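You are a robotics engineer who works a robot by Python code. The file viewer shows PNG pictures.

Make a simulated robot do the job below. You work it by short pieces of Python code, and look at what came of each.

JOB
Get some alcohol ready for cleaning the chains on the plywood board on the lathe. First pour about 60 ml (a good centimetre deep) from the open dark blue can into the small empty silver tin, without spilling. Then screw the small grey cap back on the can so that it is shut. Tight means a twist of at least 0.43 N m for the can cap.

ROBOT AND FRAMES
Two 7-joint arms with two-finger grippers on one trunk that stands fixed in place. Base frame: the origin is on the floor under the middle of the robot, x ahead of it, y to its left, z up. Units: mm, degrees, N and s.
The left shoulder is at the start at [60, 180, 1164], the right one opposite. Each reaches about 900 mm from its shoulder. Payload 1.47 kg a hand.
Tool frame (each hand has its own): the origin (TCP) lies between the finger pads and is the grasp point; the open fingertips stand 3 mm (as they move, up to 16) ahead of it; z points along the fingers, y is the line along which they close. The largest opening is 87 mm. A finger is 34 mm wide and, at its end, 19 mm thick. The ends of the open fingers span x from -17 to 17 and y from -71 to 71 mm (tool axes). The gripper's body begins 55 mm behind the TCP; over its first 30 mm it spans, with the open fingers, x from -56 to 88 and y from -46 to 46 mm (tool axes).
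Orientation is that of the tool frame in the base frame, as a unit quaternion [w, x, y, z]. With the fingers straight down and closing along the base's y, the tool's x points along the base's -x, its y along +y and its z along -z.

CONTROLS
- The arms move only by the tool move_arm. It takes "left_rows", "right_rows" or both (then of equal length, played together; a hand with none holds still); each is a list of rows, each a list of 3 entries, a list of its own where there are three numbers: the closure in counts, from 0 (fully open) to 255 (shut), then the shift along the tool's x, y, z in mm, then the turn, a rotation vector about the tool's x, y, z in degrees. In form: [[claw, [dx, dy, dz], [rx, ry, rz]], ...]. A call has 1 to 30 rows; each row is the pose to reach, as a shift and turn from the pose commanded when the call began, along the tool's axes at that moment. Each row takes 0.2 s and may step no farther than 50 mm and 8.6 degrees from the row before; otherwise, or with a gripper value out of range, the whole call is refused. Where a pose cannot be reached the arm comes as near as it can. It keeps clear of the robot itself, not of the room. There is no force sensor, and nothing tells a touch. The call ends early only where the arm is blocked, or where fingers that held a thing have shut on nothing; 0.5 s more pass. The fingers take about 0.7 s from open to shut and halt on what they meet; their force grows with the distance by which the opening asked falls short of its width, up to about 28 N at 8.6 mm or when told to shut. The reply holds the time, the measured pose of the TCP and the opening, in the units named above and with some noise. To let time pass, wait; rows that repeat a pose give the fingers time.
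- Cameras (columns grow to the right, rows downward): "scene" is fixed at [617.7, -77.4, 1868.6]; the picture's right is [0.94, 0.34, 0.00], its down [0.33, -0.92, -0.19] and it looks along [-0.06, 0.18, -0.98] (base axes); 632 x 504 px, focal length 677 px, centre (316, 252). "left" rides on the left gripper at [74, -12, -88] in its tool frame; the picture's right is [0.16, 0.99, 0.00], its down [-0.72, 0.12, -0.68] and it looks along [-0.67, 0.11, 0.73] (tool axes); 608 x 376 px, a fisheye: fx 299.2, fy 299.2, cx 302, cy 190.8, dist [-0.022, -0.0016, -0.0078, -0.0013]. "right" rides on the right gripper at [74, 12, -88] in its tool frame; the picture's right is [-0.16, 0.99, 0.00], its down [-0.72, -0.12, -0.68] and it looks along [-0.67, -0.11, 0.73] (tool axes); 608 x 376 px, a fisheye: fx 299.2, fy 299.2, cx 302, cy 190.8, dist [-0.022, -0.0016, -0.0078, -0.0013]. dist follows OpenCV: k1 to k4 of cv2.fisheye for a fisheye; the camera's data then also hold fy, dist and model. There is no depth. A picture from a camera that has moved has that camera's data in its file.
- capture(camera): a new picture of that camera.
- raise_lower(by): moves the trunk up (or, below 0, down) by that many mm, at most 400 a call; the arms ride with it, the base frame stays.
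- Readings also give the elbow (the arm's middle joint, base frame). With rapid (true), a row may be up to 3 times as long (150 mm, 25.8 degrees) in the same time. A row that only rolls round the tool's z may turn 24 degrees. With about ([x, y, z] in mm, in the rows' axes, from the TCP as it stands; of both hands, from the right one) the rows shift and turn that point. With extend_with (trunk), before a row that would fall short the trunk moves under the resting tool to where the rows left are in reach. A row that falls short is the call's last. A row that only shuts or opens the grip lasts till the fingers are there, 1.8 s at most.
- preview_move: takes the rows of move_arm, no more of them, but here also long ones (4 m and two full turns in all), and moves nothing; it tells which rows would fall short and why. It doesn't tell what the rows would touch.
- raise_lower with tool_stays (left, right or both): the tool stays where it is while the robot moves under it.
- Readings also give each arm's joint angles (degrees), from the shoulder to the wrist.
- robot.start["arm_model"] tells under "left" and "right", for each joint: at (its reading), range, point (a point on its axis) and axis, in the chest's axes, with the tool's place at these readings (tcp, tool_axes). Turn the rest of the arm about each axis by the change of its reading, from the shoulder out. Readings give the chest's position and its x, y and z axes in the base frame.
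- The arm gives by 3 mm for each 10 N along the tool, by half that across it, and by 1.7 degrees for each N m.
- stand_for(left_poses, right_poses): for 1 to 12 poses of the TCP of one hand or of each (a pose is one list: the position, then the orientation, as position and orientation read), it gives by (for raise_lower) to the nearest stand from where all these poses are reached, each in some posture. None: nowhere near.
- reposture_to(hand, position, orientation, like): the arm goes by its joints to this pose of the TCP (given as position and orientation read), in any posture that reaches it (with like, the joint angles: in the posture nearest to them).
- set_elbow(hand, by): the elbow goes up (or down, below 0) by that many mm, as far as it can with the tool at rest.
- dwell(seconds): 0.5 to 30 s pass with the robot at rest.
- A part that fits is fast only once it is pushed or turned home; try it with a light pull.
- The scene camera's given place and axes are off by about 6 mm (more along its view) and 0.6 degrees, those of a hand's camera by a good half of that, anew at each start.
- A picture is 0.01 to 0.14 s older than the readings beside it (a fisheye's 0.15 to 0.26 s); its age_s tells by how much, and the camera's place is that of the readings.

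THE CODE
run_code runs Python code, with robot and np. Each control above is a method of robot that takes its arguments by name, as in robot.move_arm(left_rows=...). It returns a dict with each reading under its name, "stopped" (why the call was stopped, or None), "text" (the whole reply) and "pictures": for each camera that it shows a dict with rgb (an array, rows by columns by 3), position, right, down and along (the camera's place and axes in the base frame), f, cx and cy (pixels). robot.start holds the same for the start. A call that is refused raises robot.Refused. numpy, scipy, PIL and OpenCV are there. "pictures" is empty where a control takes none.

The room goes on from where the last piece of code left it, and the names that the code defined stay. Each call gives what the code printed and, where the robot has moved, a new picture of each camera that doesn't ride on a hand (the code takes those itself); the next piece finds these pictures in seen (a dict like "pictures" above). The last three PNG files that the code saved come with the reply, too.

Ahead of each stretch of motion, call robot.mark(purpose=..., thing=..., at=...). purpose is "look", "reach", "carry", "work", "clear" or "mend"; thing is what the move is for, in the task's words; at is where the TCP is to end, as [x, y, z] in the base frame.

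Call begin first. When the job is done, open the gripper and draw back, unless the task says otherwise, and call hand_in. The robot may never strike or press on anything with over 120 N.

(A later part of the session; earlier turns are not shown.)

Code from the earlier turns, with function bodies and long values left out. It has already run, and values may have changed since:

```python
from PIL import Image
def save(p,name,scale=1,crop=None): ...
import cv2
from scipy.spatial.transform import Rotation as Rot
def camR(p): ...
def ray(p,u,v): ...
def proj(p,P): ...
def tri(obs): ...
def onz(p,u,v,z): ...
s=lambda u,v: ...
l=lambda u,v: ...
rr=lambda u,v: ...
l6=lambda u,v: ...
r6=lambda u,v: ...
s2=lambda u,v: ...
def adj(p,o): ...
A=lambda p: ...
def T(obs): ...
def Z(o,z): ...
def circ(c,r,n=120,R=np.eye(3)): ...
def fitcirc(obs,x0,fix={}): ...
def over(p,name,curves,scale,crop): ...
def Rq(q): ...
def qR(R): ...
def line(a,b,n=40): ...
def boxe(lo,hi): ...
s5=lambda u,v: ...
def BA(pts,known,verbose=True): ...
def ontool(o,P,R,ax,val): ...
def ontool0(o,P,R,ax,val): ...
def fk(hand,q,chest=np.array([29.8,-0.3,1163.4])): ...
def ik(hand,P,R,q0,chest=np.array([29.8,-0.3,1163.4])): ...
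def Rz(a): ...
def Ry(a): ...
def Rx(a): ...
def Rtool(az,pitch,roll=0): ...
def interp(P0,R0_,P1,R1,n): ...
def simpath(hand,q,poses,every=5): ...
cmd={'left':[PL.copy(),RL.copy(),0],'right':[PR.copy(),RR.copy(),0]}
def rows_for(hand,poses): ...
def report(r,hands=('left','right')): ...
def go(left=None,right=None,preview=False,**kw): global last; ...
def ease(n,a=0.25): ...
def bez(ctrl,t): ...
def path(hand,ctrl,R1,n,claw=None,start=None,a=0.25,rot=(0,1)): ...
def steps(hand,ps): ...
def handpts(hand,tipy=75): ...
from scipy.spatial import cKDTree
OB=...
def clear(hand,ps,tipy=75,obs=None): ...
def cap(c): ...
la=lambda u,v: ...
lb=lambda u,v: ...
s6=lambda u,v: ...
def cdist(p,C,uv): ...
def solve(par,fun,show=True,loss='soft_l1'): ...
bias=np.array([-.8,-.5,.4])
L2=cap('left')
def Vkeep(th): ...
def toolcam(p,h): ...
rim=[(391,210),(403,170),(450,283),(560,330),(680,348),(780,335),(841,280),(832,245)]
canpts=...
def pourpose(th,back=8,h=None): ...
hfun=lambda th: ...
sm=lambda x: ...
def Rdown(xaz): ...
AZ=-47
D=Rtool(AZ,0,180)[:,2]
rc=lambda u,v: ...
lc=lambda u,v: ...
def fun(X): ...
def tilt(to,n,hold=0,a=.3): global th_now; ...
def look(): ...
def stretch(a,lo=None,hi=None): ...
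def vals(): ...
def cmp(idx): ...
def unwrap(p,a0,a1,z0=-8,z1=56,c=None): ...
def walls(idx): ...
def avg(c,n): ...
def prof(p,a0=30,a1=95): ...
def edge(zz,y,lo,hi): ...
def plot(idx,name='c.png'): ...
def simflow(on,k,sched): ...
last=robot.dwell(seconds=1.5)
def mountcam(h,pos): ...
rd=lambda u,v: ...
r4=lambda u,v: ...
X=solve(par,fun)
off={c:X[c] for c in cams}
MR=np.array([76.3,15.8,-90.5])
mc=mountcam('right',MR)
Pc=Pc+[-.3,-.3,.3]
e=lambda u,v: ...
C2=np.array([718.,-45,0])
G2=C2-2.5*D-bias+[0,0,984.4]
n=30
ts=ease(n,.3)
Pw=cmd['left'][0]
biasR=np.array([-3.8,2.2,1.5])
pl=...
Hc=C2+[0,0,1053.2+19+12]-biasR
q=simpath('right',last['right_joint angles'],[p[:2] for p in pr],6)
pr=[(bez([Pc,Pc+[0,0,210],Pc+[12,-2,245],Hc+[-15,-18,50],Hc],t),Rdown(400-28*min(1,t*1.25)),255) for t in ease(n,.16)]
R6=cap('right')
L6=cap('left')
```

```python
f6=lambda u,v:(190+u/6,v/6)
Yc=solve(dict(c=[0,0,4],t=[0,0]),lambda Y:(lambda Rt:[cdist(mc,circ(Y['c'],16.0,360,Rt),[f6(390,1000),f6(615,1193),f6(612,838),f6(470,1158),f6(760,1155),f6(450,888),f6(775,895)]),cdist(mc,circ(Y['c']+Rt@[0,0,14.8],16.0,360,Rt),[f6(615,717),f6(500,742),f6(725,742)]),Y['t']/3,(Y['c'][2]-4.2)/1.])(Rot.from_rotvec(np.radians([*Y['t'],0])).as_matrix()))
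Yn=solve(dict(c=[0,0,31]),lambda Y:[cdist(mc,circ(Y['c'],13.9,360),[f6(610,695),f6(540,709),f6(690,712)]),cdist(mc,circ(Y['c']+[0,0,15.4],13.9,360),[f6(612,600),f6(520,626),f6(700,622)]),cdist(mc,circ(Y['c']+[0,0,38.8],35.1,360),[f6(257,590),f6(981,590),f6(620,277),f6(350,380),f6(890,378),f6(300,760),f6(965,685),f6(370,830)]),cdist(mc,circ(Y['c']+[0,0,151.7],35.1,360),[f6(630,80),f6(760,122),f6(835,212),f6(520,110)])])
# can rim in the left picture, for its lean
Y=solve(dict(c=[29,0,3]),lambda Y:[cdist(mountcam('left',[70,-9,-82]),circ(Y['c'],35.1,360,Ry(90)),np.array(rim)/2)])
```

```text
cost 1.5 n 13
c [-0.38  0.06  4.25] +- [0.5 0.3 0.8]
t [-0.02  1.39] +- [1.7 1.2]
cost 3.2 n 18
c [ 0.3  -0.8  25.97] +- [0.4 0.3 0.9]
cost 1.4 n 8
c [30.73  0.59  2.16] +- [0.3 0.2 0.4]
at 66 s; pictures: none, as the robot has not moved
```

```python
c6=A(R6);print('true tcp by camera data',c6['position']-R6['rightR']@MR)
Yo=solve(dict(o=np.zeros(6)),lambda Y:[Y['o']/[1.5,1.5,1.5,.15,.15,.15],(proj(adj(R6,off['right']+Y['o']),[X['_nut'],X['_w1'],X['_w2'],X['_ch1']])-np.array([(329,158),(288,151),(273,65),(295,224)])/2)/.6])
c6=adj(R6,off['right']+Yo['o']);T6=c6['position']-R6['rightR']@MR;print('true tcp',T6)
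Yw=solve(dict(c=[718,-45,1053],r=35.2,rn=13.9),lambda Y:[cdist(c6,circ(Y['c'],Y['rn'],360),[f6(610,695),f6(540,709),f6(690,712)])/.5,cdist(c6,circ(Y['c']-[0,0,15.4],Y['rn'],360),[f6(612,600),f6(520,626),f6(700,622)])/.5,cdist(c6,circ(Y['c']-[0,0,38.8],Y['r'],360),[f6(257,590),f6(981,590),f6(620,277),f6(350,380),f6(890,378),f6(300,760),f6(965,685),f6(370,830)])/.5,cdist(c6,circ(Y['c']-[0,0,151.7],Y['r'],360),[f6(630,80),f6(760,122),f6(835,212),f6(520,110)])/.5,(Y['r']-35.3)/.5,(Y['rn']-13.9)/.4,(Y['c'][2]-1053)/1.5])
print('lip in tool',R6['rightR'].T@(Yw['c']-T6))
for p in (L2,L6):
    solve(dict(c=[718,-60,1014]),lambda Y:[cdist(A(p),circ(Y['c'],35.3,360),np.array(rim)/2)])
```

```text
true tcp by camera data [ 717.2   -45.39 1083.31]
cost 1.9 n 14
o [ 0.39  0.05 -0.37 -0.   -0.01  0.02] +- [1.  0.9 1.2 0.1 0.1 0.1]
true tcp [ 717.44  -45.76 1083.62]
cost 11.5 n 21
c [ 717.05  -45.12 1055.75] +- [0.7 0.1 1.5]
r 35.39 +- 0.4
rn 13.63 +- 0.2
lip in tool [-0.18 -0.71 27.86]
cost 0.8 n 8
c [ 721.88  -78.65 1015.19] +- [0.3 0.3 0.3]
cost 1.4 n 8
c [ 717.62  -46.64 1016.38] +- [0.3 0.3 0.3]
at 66 s; pictures: none, as the robot has not moved
```

```python
P0,Rr,_=cmd['right']
Pn=P0+Rr@[.3,-.8,18]
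pr=path('right',[P0+Rr@[.3,-.8,4],Pn],Rr,8)
robot.mark(purpose='carry',thing='small grey cap',at=[float(v) for v in Pn])
r=go(right=pr)
def look2():
    global Rk,Lk
    Rk=cap('right');Lk=cap('left');hist2.append((Rk,Lk))
    Image.fromarray(stretch(Rk['rgb'][20:220,190:400],0,200)).resize((1050,1000),Image.LANCZOS).save('r2.png');save(Lk,'l.png',5,(180,0,460,280))
hist2=[];look2()
```

```text
t 68.0 stopped None chest [28.6, 1.0, 1162.8]
right [ 720.5  -45.  1071.6] dP [-1.43  1.36  6.9 ] dR [0.   0.   0.17] w 23.5 q [-3.8, 68.9, 30.6, 41.0, -47.7, 84.0, -164.9] elb [408.3, -174.6, 1271.8]
at 68 s; pictures: scene, r2.png, l.png
```

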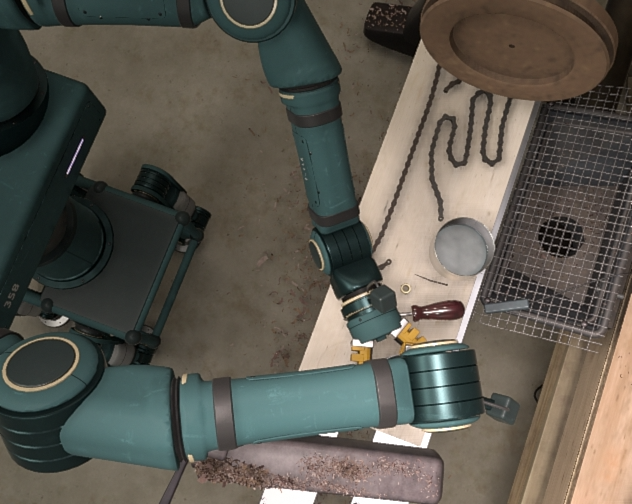

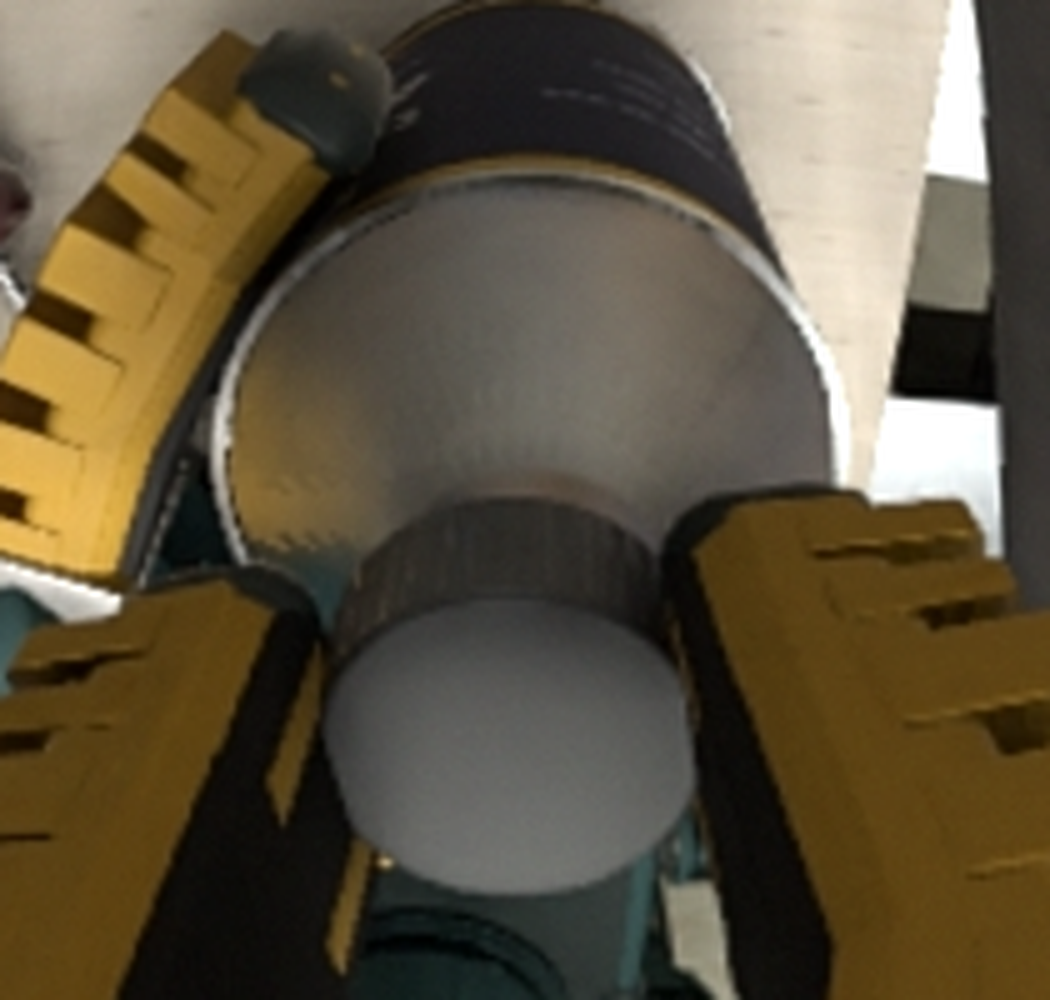

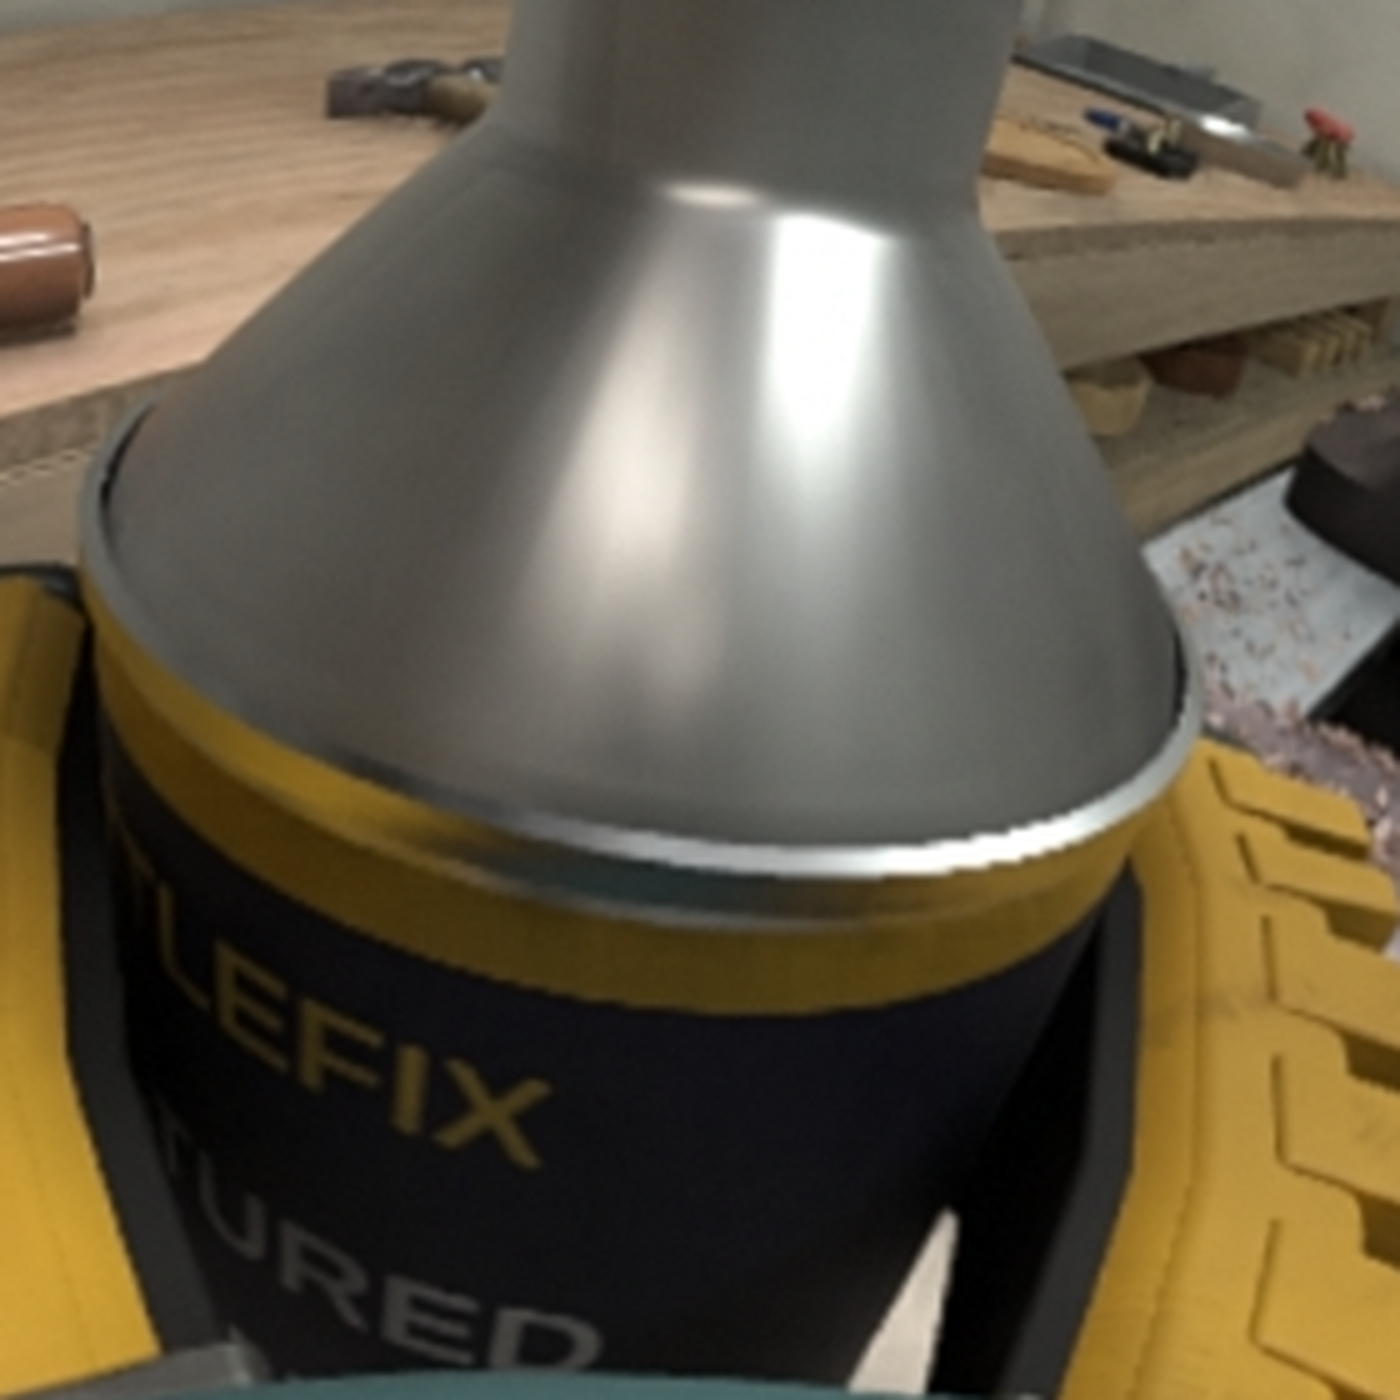

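```python
f5=lambda u,v:(190+u/5,20+v/5)
Yn=solve(dict(c=[0,0,17]),lambda Y:[cdist(mc,circ(Y['c']+[0,0,15.4],13.7,360),[f5(520,473),f5(450,492),f5(595,492)]),cdist(mc,circ(Y['c']+[0,0,38.8],35.4,360),[f5(211,460),f5(851,460),f5(530,173),f5(300,258),f5(770,262),f5(232,560)]),cdist(mc,circ(Y['c']+[0,0,151.7],35.4,360),[f5(660,22),f5(725,100),f5(420,20)])])
print(Rk['position']-R6['position'],Lk['position']-L6['position']);report(last)
save(Rk,'r.png',6,(190,0,400,220))
def flow(a,b,pts_,win=15):
    g=lambda p:cv2.cvtColor(p['rgb'],cv2.COLOR_RGB2GRAY)
    p0=np.float32(pts_).reshape(-1,1,2);p1,st_,er=cv2.calcOpticalFlowPyrLK(g(a),g(b),p0,None,winSize=(win,win),maxLevel=2);return (p1-p0).reshape(-1,2)
print(flow(L6,Lk,[(280,222),(250,210),(270,262),(95,20),(195,52),(445,27)]))
```

```text
cost 0.9 n 12
c [-1.48  0.97 14.29] +- [0.5 0.3 1. ]
[  0.9  -0.5 -10.7] [-0.1  1.1  0.1]
t 68.0 stopped None chest [28.6, 1.0, 1162.8]
left [715.6 -42.3 984.1] dP [-1.5   0.37  0.1 ] dR [ 0.03  0.07 -0.  ] w 65.3 q [18.8, 74.4, 29.8, 86.7, 117.4, 40.5, -10.4] elb [405.7, 293.0, 1192.6]
right [ 720.5  -45.  1071.6] dP [-1.43  1.36  6.9 ] dR [0.   0.   0.17] w 23.5 q [-3.8, 68.9, 30.6, 41.0, -47.7, 84.0, -164.9] elb [408.3, -174.6, 1271.8]
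[[-0.04 -0.08]
 [-0.13 -0.17]
 [-0.1  -0.14]
 [ 0.22 -0.05]
 [-0.01  0.04]
 [ 0.14  0.71]]
at 68 s; pictures: r.png
```

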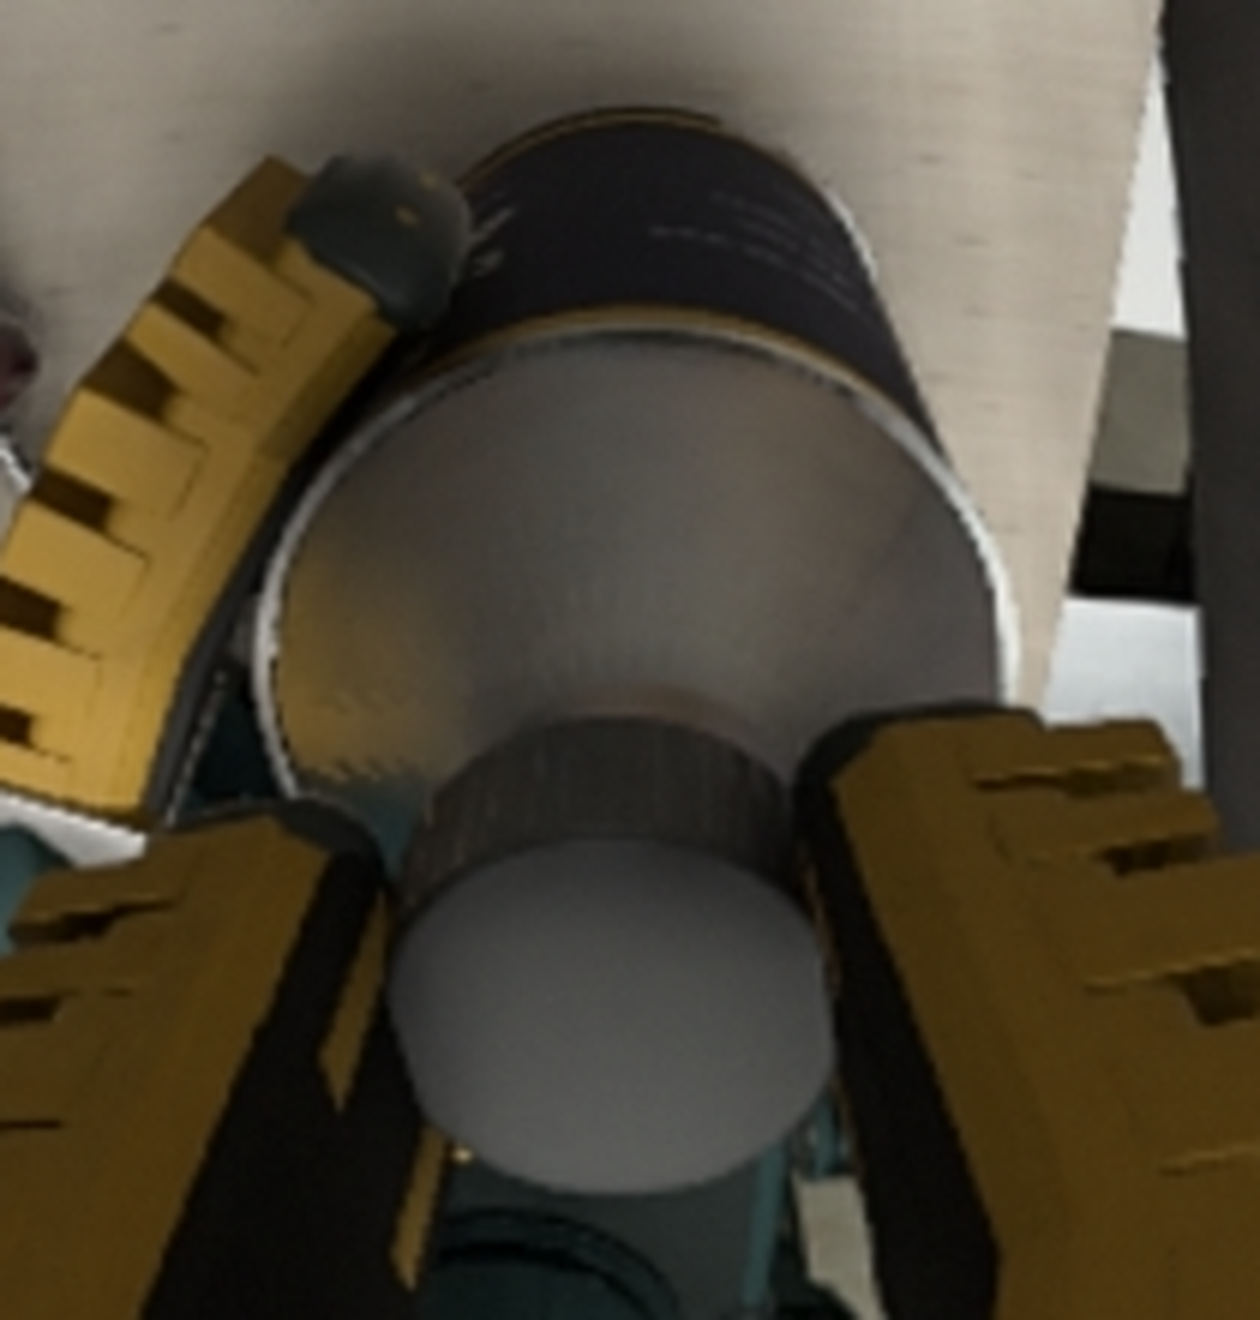

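```python
P0=cmd['right'][0]
Pn=P0+Rr@[-1.7,.5,-4.6]
pr=[(P0+Rr@[0,0,-3],Rr,255),(P0+Rr@[-.4,.1,-5],Rr,255),(P0+Rr@[-1.1,.3,-5],Rr,255),(Pn,Rr,255)]
robot.mark(purpose='work',thing='small grey cap',at=[float(v) for v in Pn])
r=go(right=pr);look2()
```

```text
t 68.9 stopped None chest [29.0, 1.0, 1162.6]
right [ 720.6  -45.2 1071.9] dP [0.23 2.   2.6 ] dR [0.11 0.01 0.17] w 23.5 q [-3.6, 68.5, 30.6, 41.7, -47.6, 83.8, -164.7] elb [405.4, -176.2, 1275.0]
at 69 s; pictures: scene, r2.png, l.png
```

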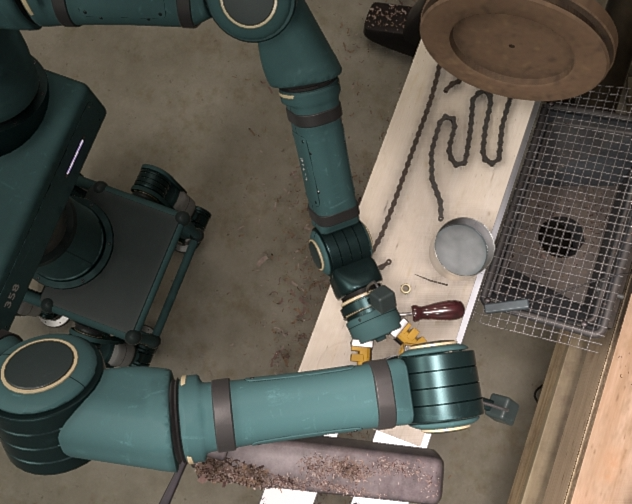

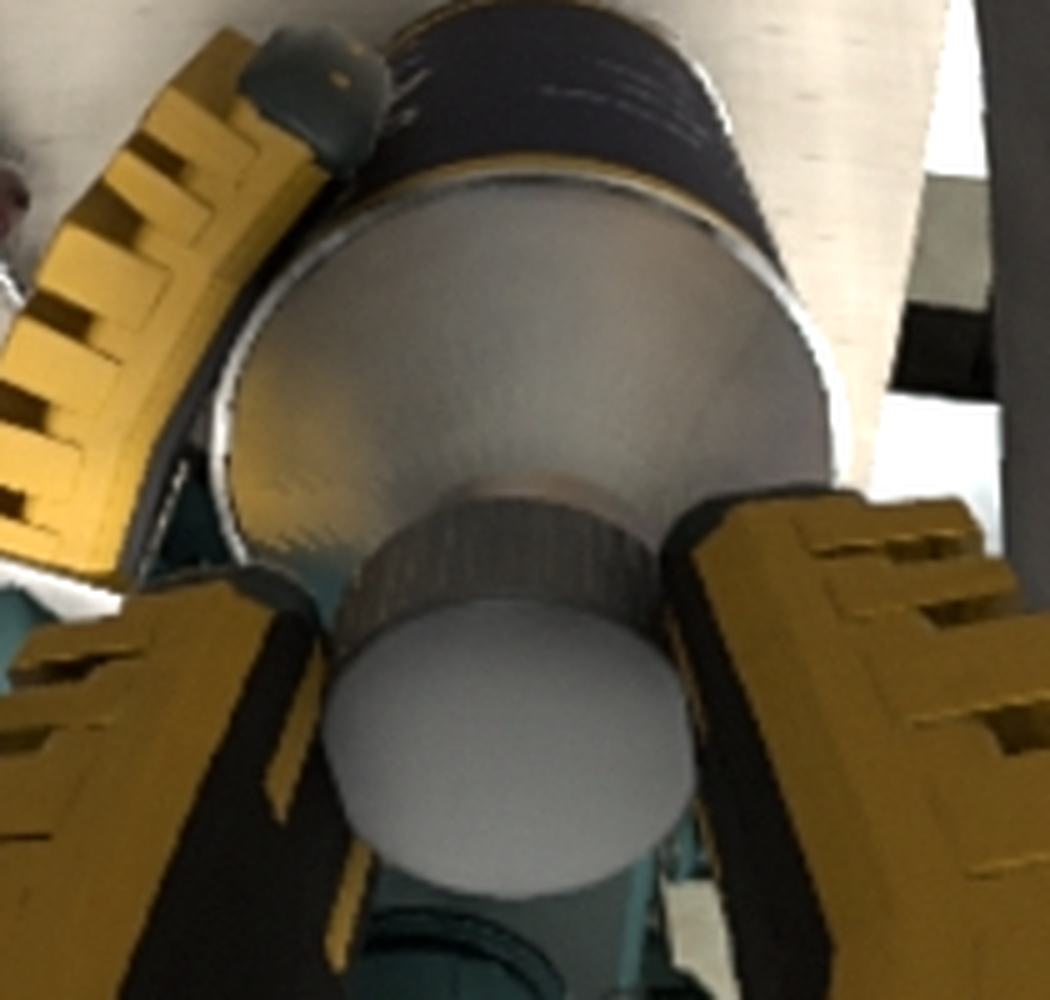

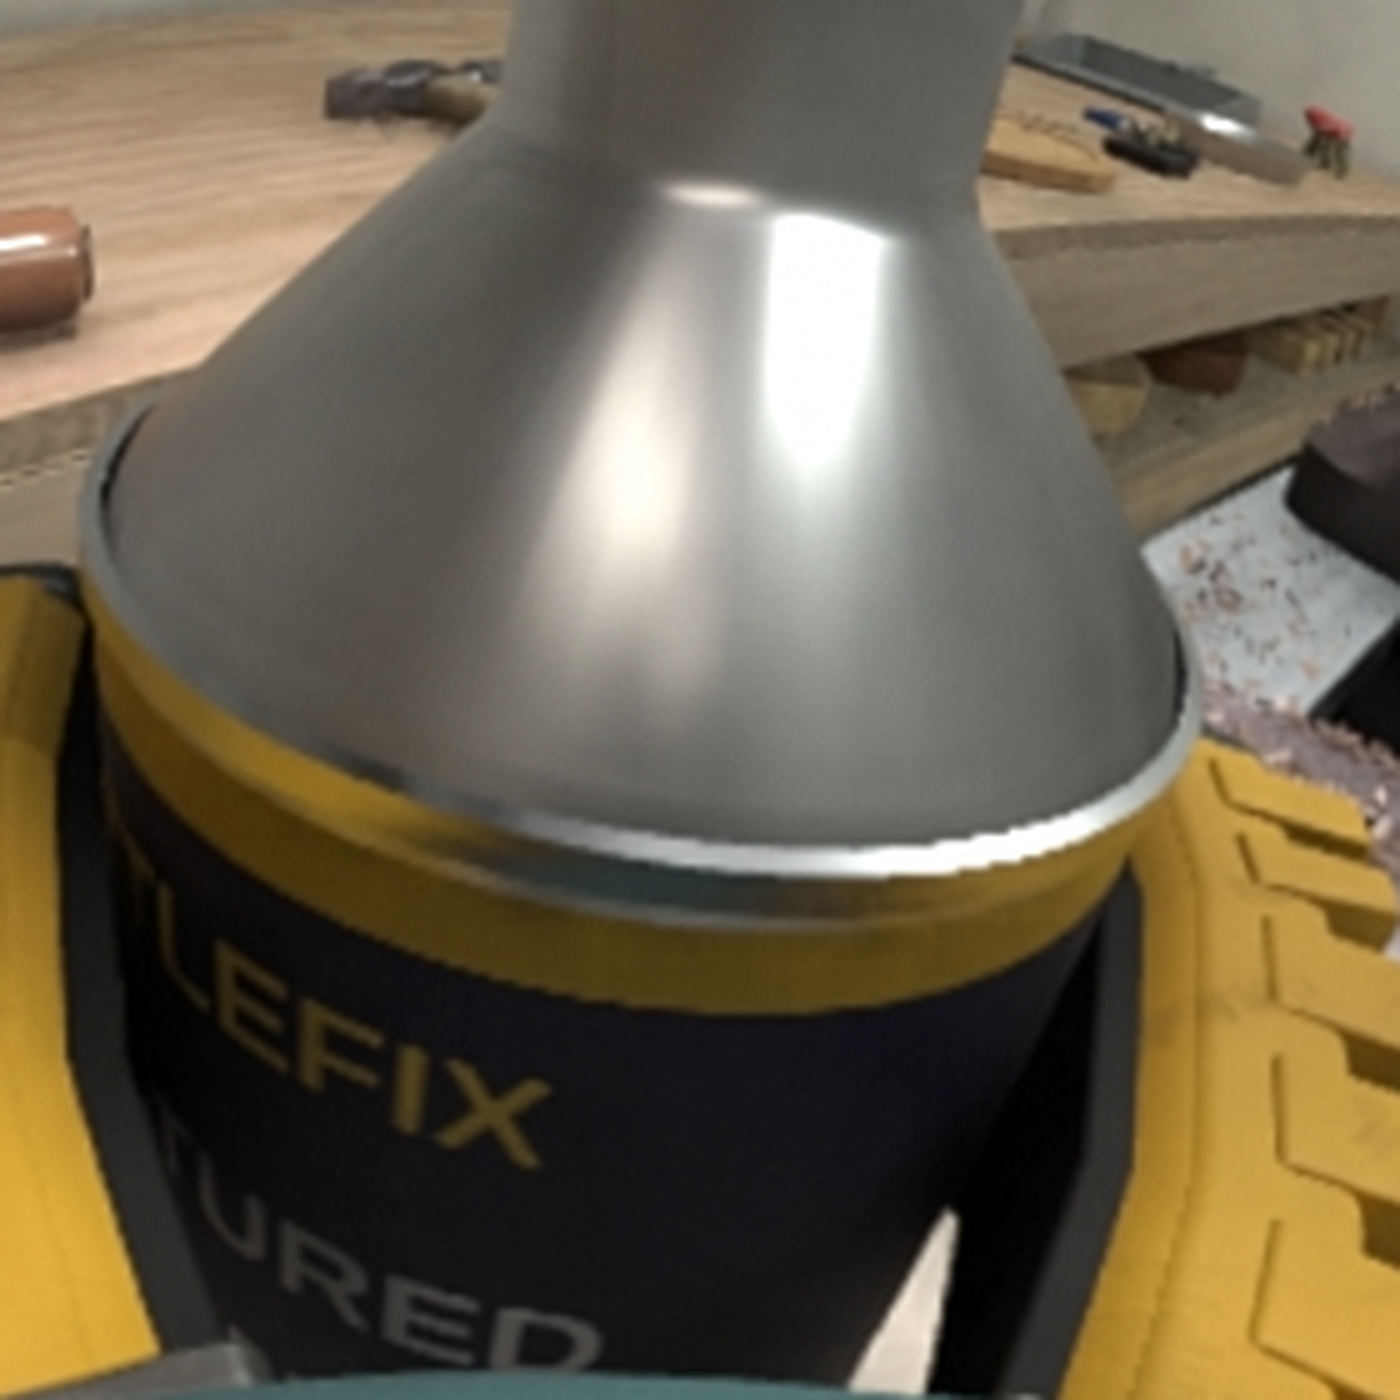

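```python
az_now=372.
def turn(to,n,dP=(0,0,0),claw=255,purpose='work',a=.25):
    global az_now
    P0=cmd['right'][0]
    pr=[(P0+np.array(dP)*t,Rdown(az_now+(to-az_now)*t),claw) for t in ease(n,a)]
    robot.mark(purpose=purpose,thing='small grey cap',at=[float(v) for v in pr[-1][0]])
    r=go(right=pr);az_now=to;return r
turn(290,12,a=.15);look2()
```

```text
t 71.6 stopped None chest [30.4, 0.1, 1164.3]
right [ 718.2  -45.4 1068.6] dP [-2.17  1.8  -0.7 ] dR [ 0.    0.   -0.05] w 23.3 q [-6.2, 66.6, 21.0, 43.2, -39.1, 80.5, -84.5] elb [406.8, -169.0, 1287.6]
at 72 s; pictures: scene, r2.png, l.png
```

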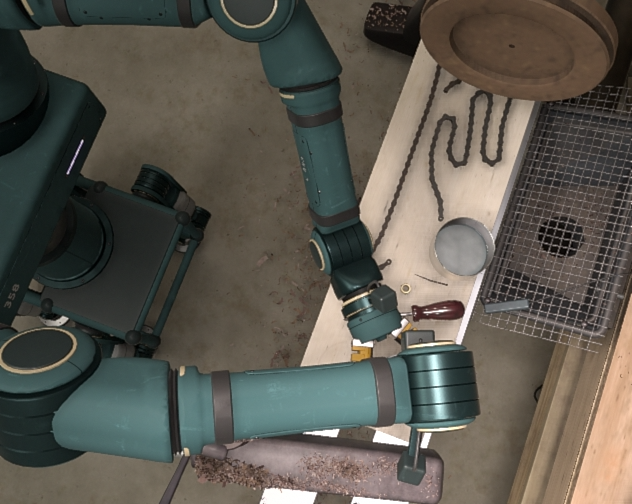

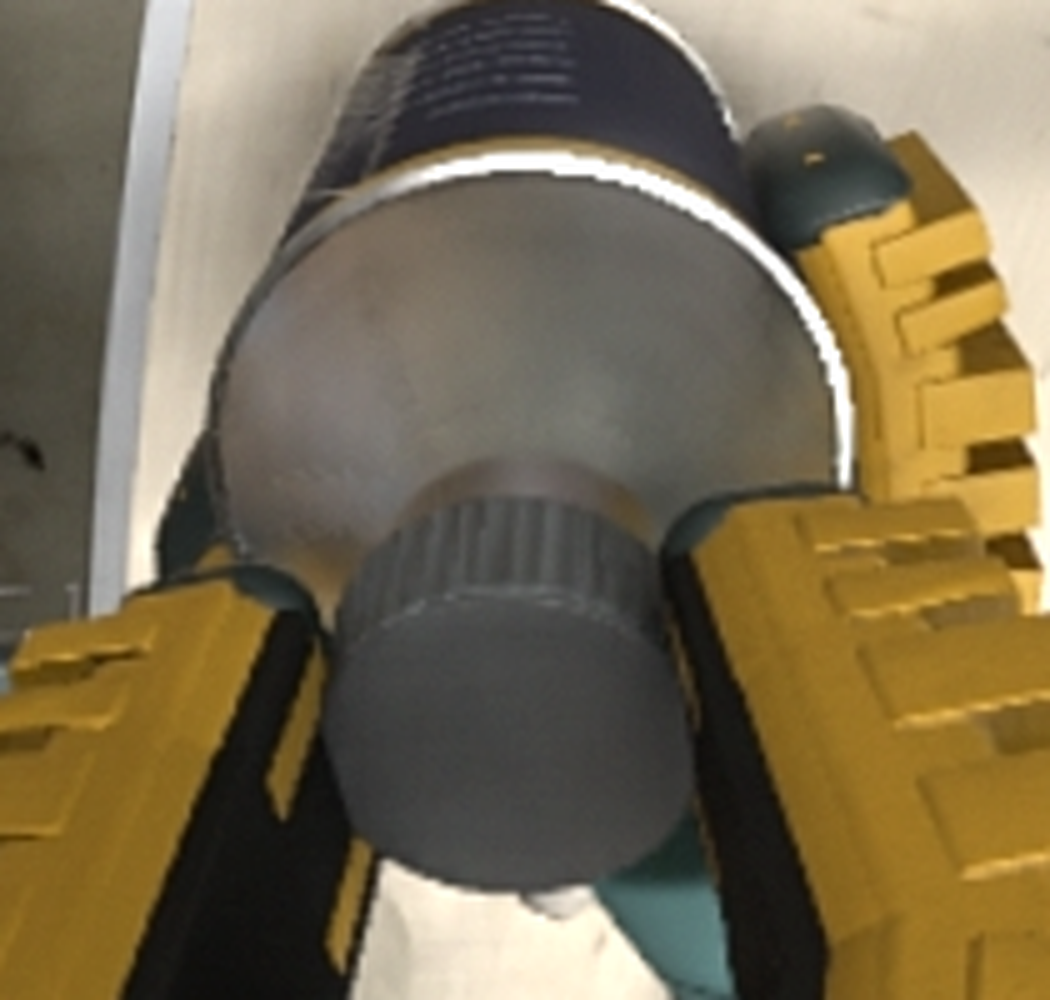

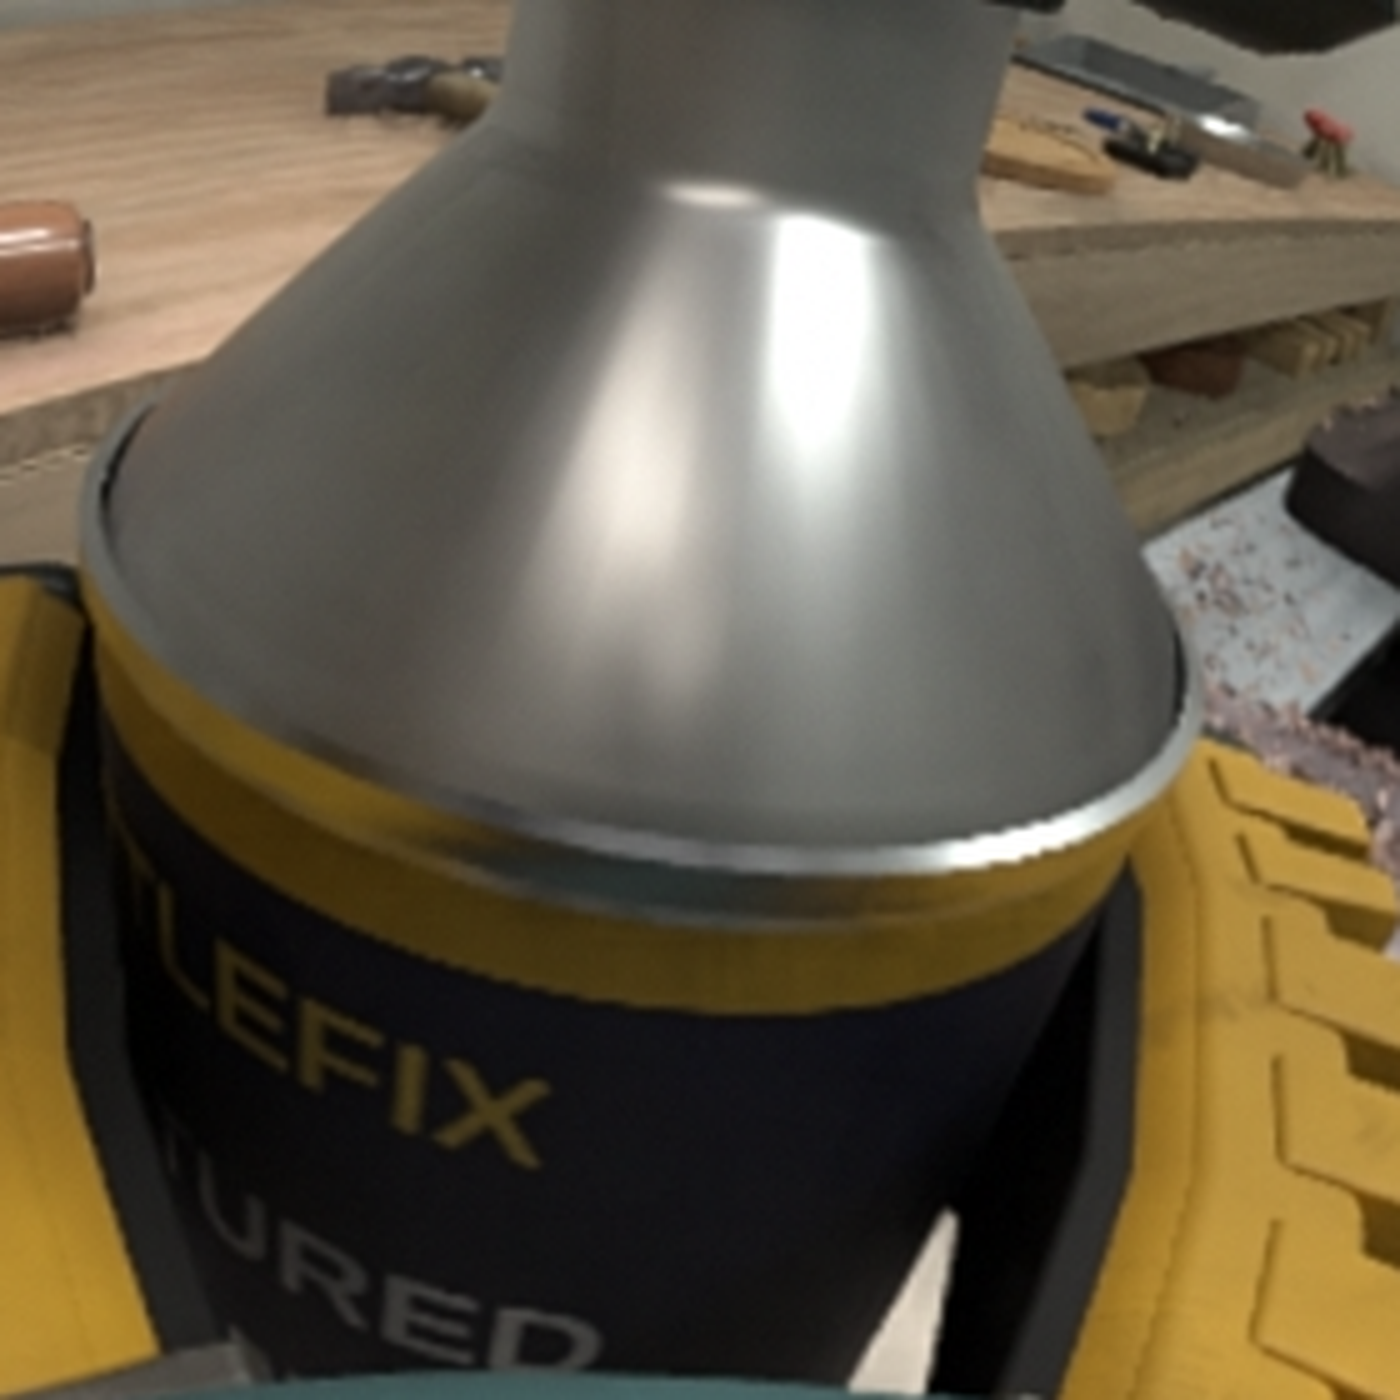

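```python
turn(280,5,dP=(0,0,-7.5));look2()
```

```text
t 72.9 stopped None chest [30.2, 0.2, 1164.3]
right [ 718.8  -46.3 1063.3] dP [-1.57  0.9   1.5 ] dR [-0.18  0.15  0.3 ] w 23.1 q [-6.7, 67.1, 19.4, 42.9, -37.8, 80.2, -75.2] elb [404.6, -166.1, 1284.3]
at 73 s; pictures: scene, r2.png, l.png
```

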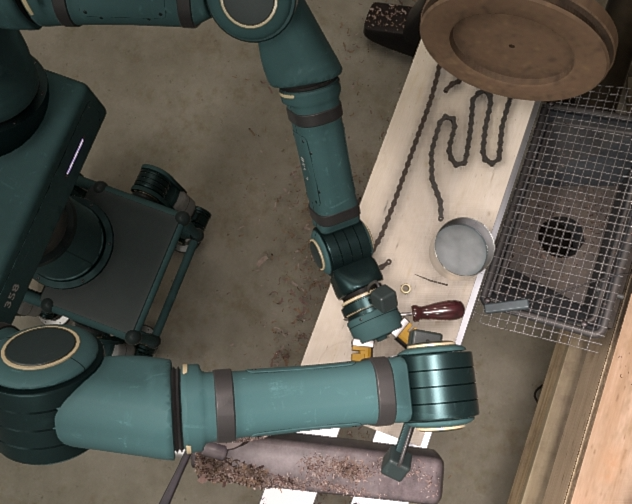

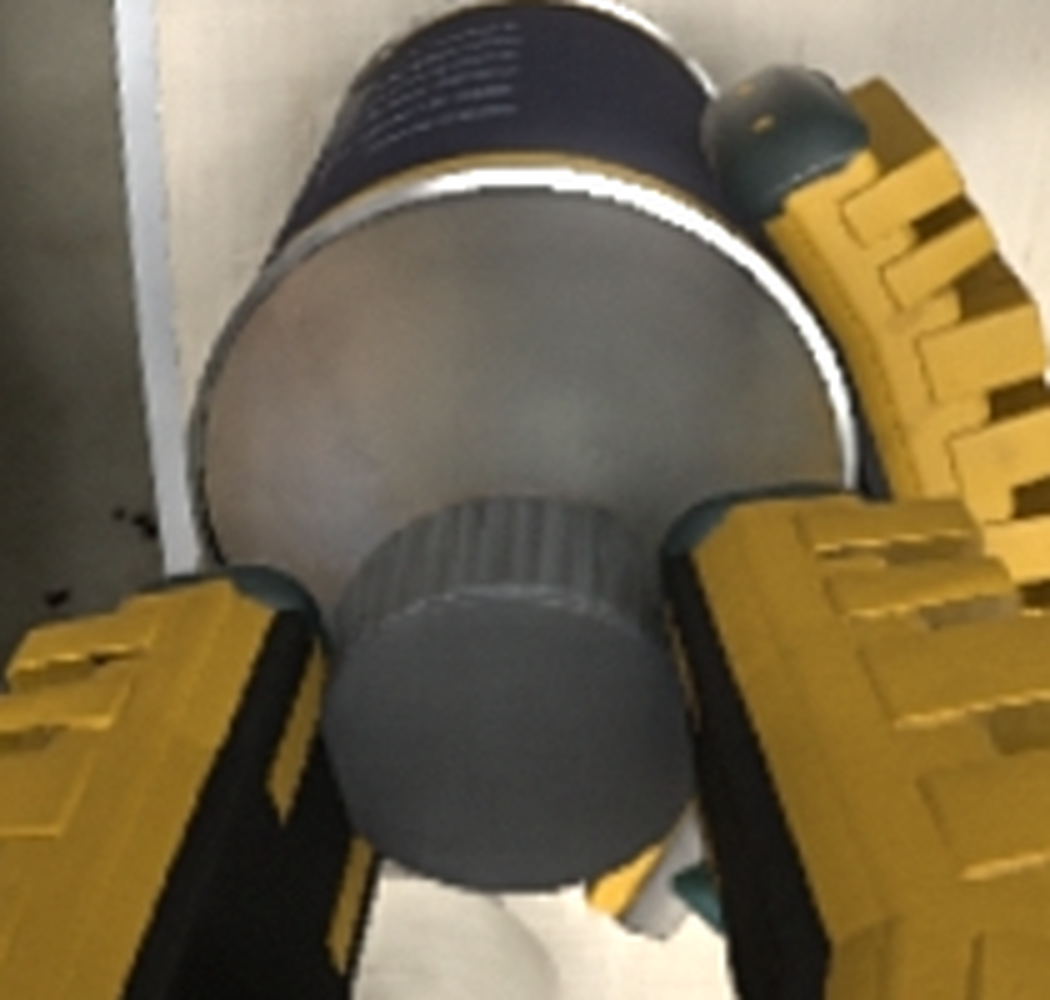

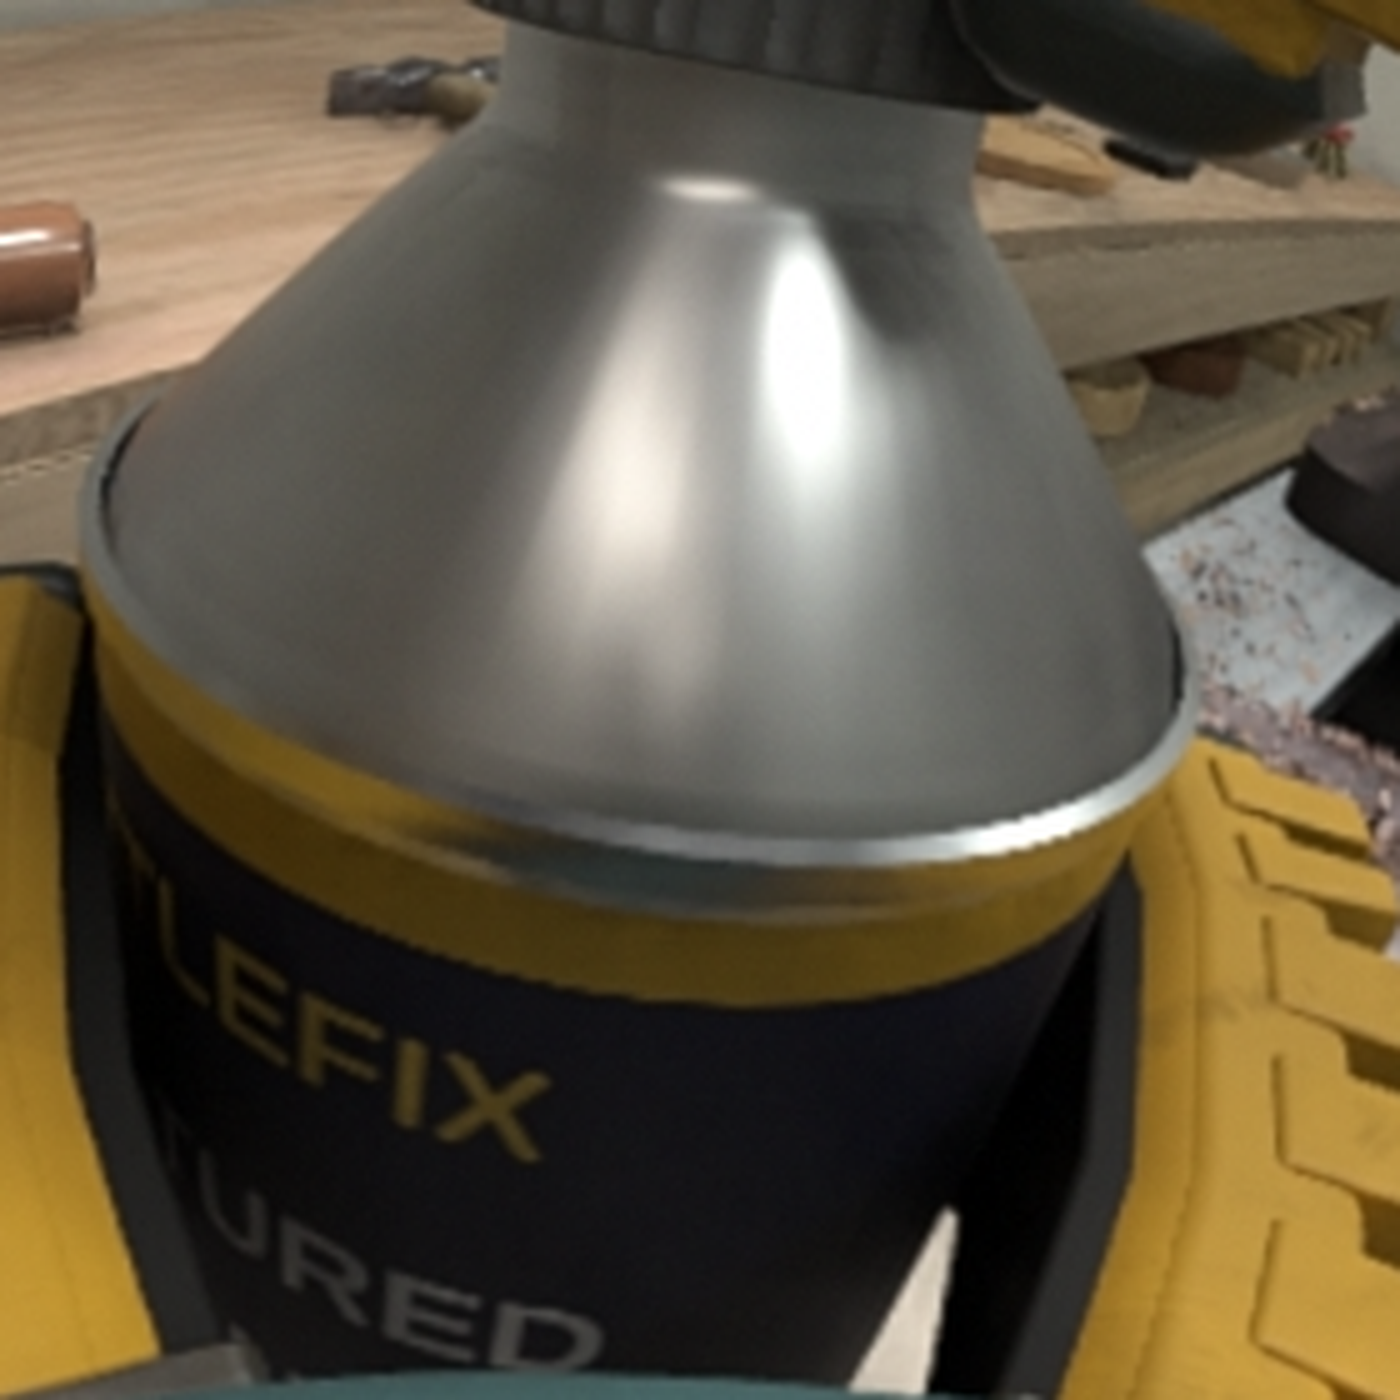

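```python
try:
    turn(30,22,dP=(0,0,-1.8),a=.15)
except robot.Refused as ex:
    print(ex)
look2()
```

```text
t 78.2 stopped None chest [30.3, 0.1, 1164.8]
right [ 719.9  -46.4 1061.1] dP [-0.47  0.8   1.1 ] dR [-0.08 -0.14  0.02] w 23.1 q [-19.7, 66.9, -18.6, 43.5, -2.7, 74.8, 162.4] elb [391.5, -117.1, 1303.5]
at 78 s; pictures: scene, r2.png, l.png
```

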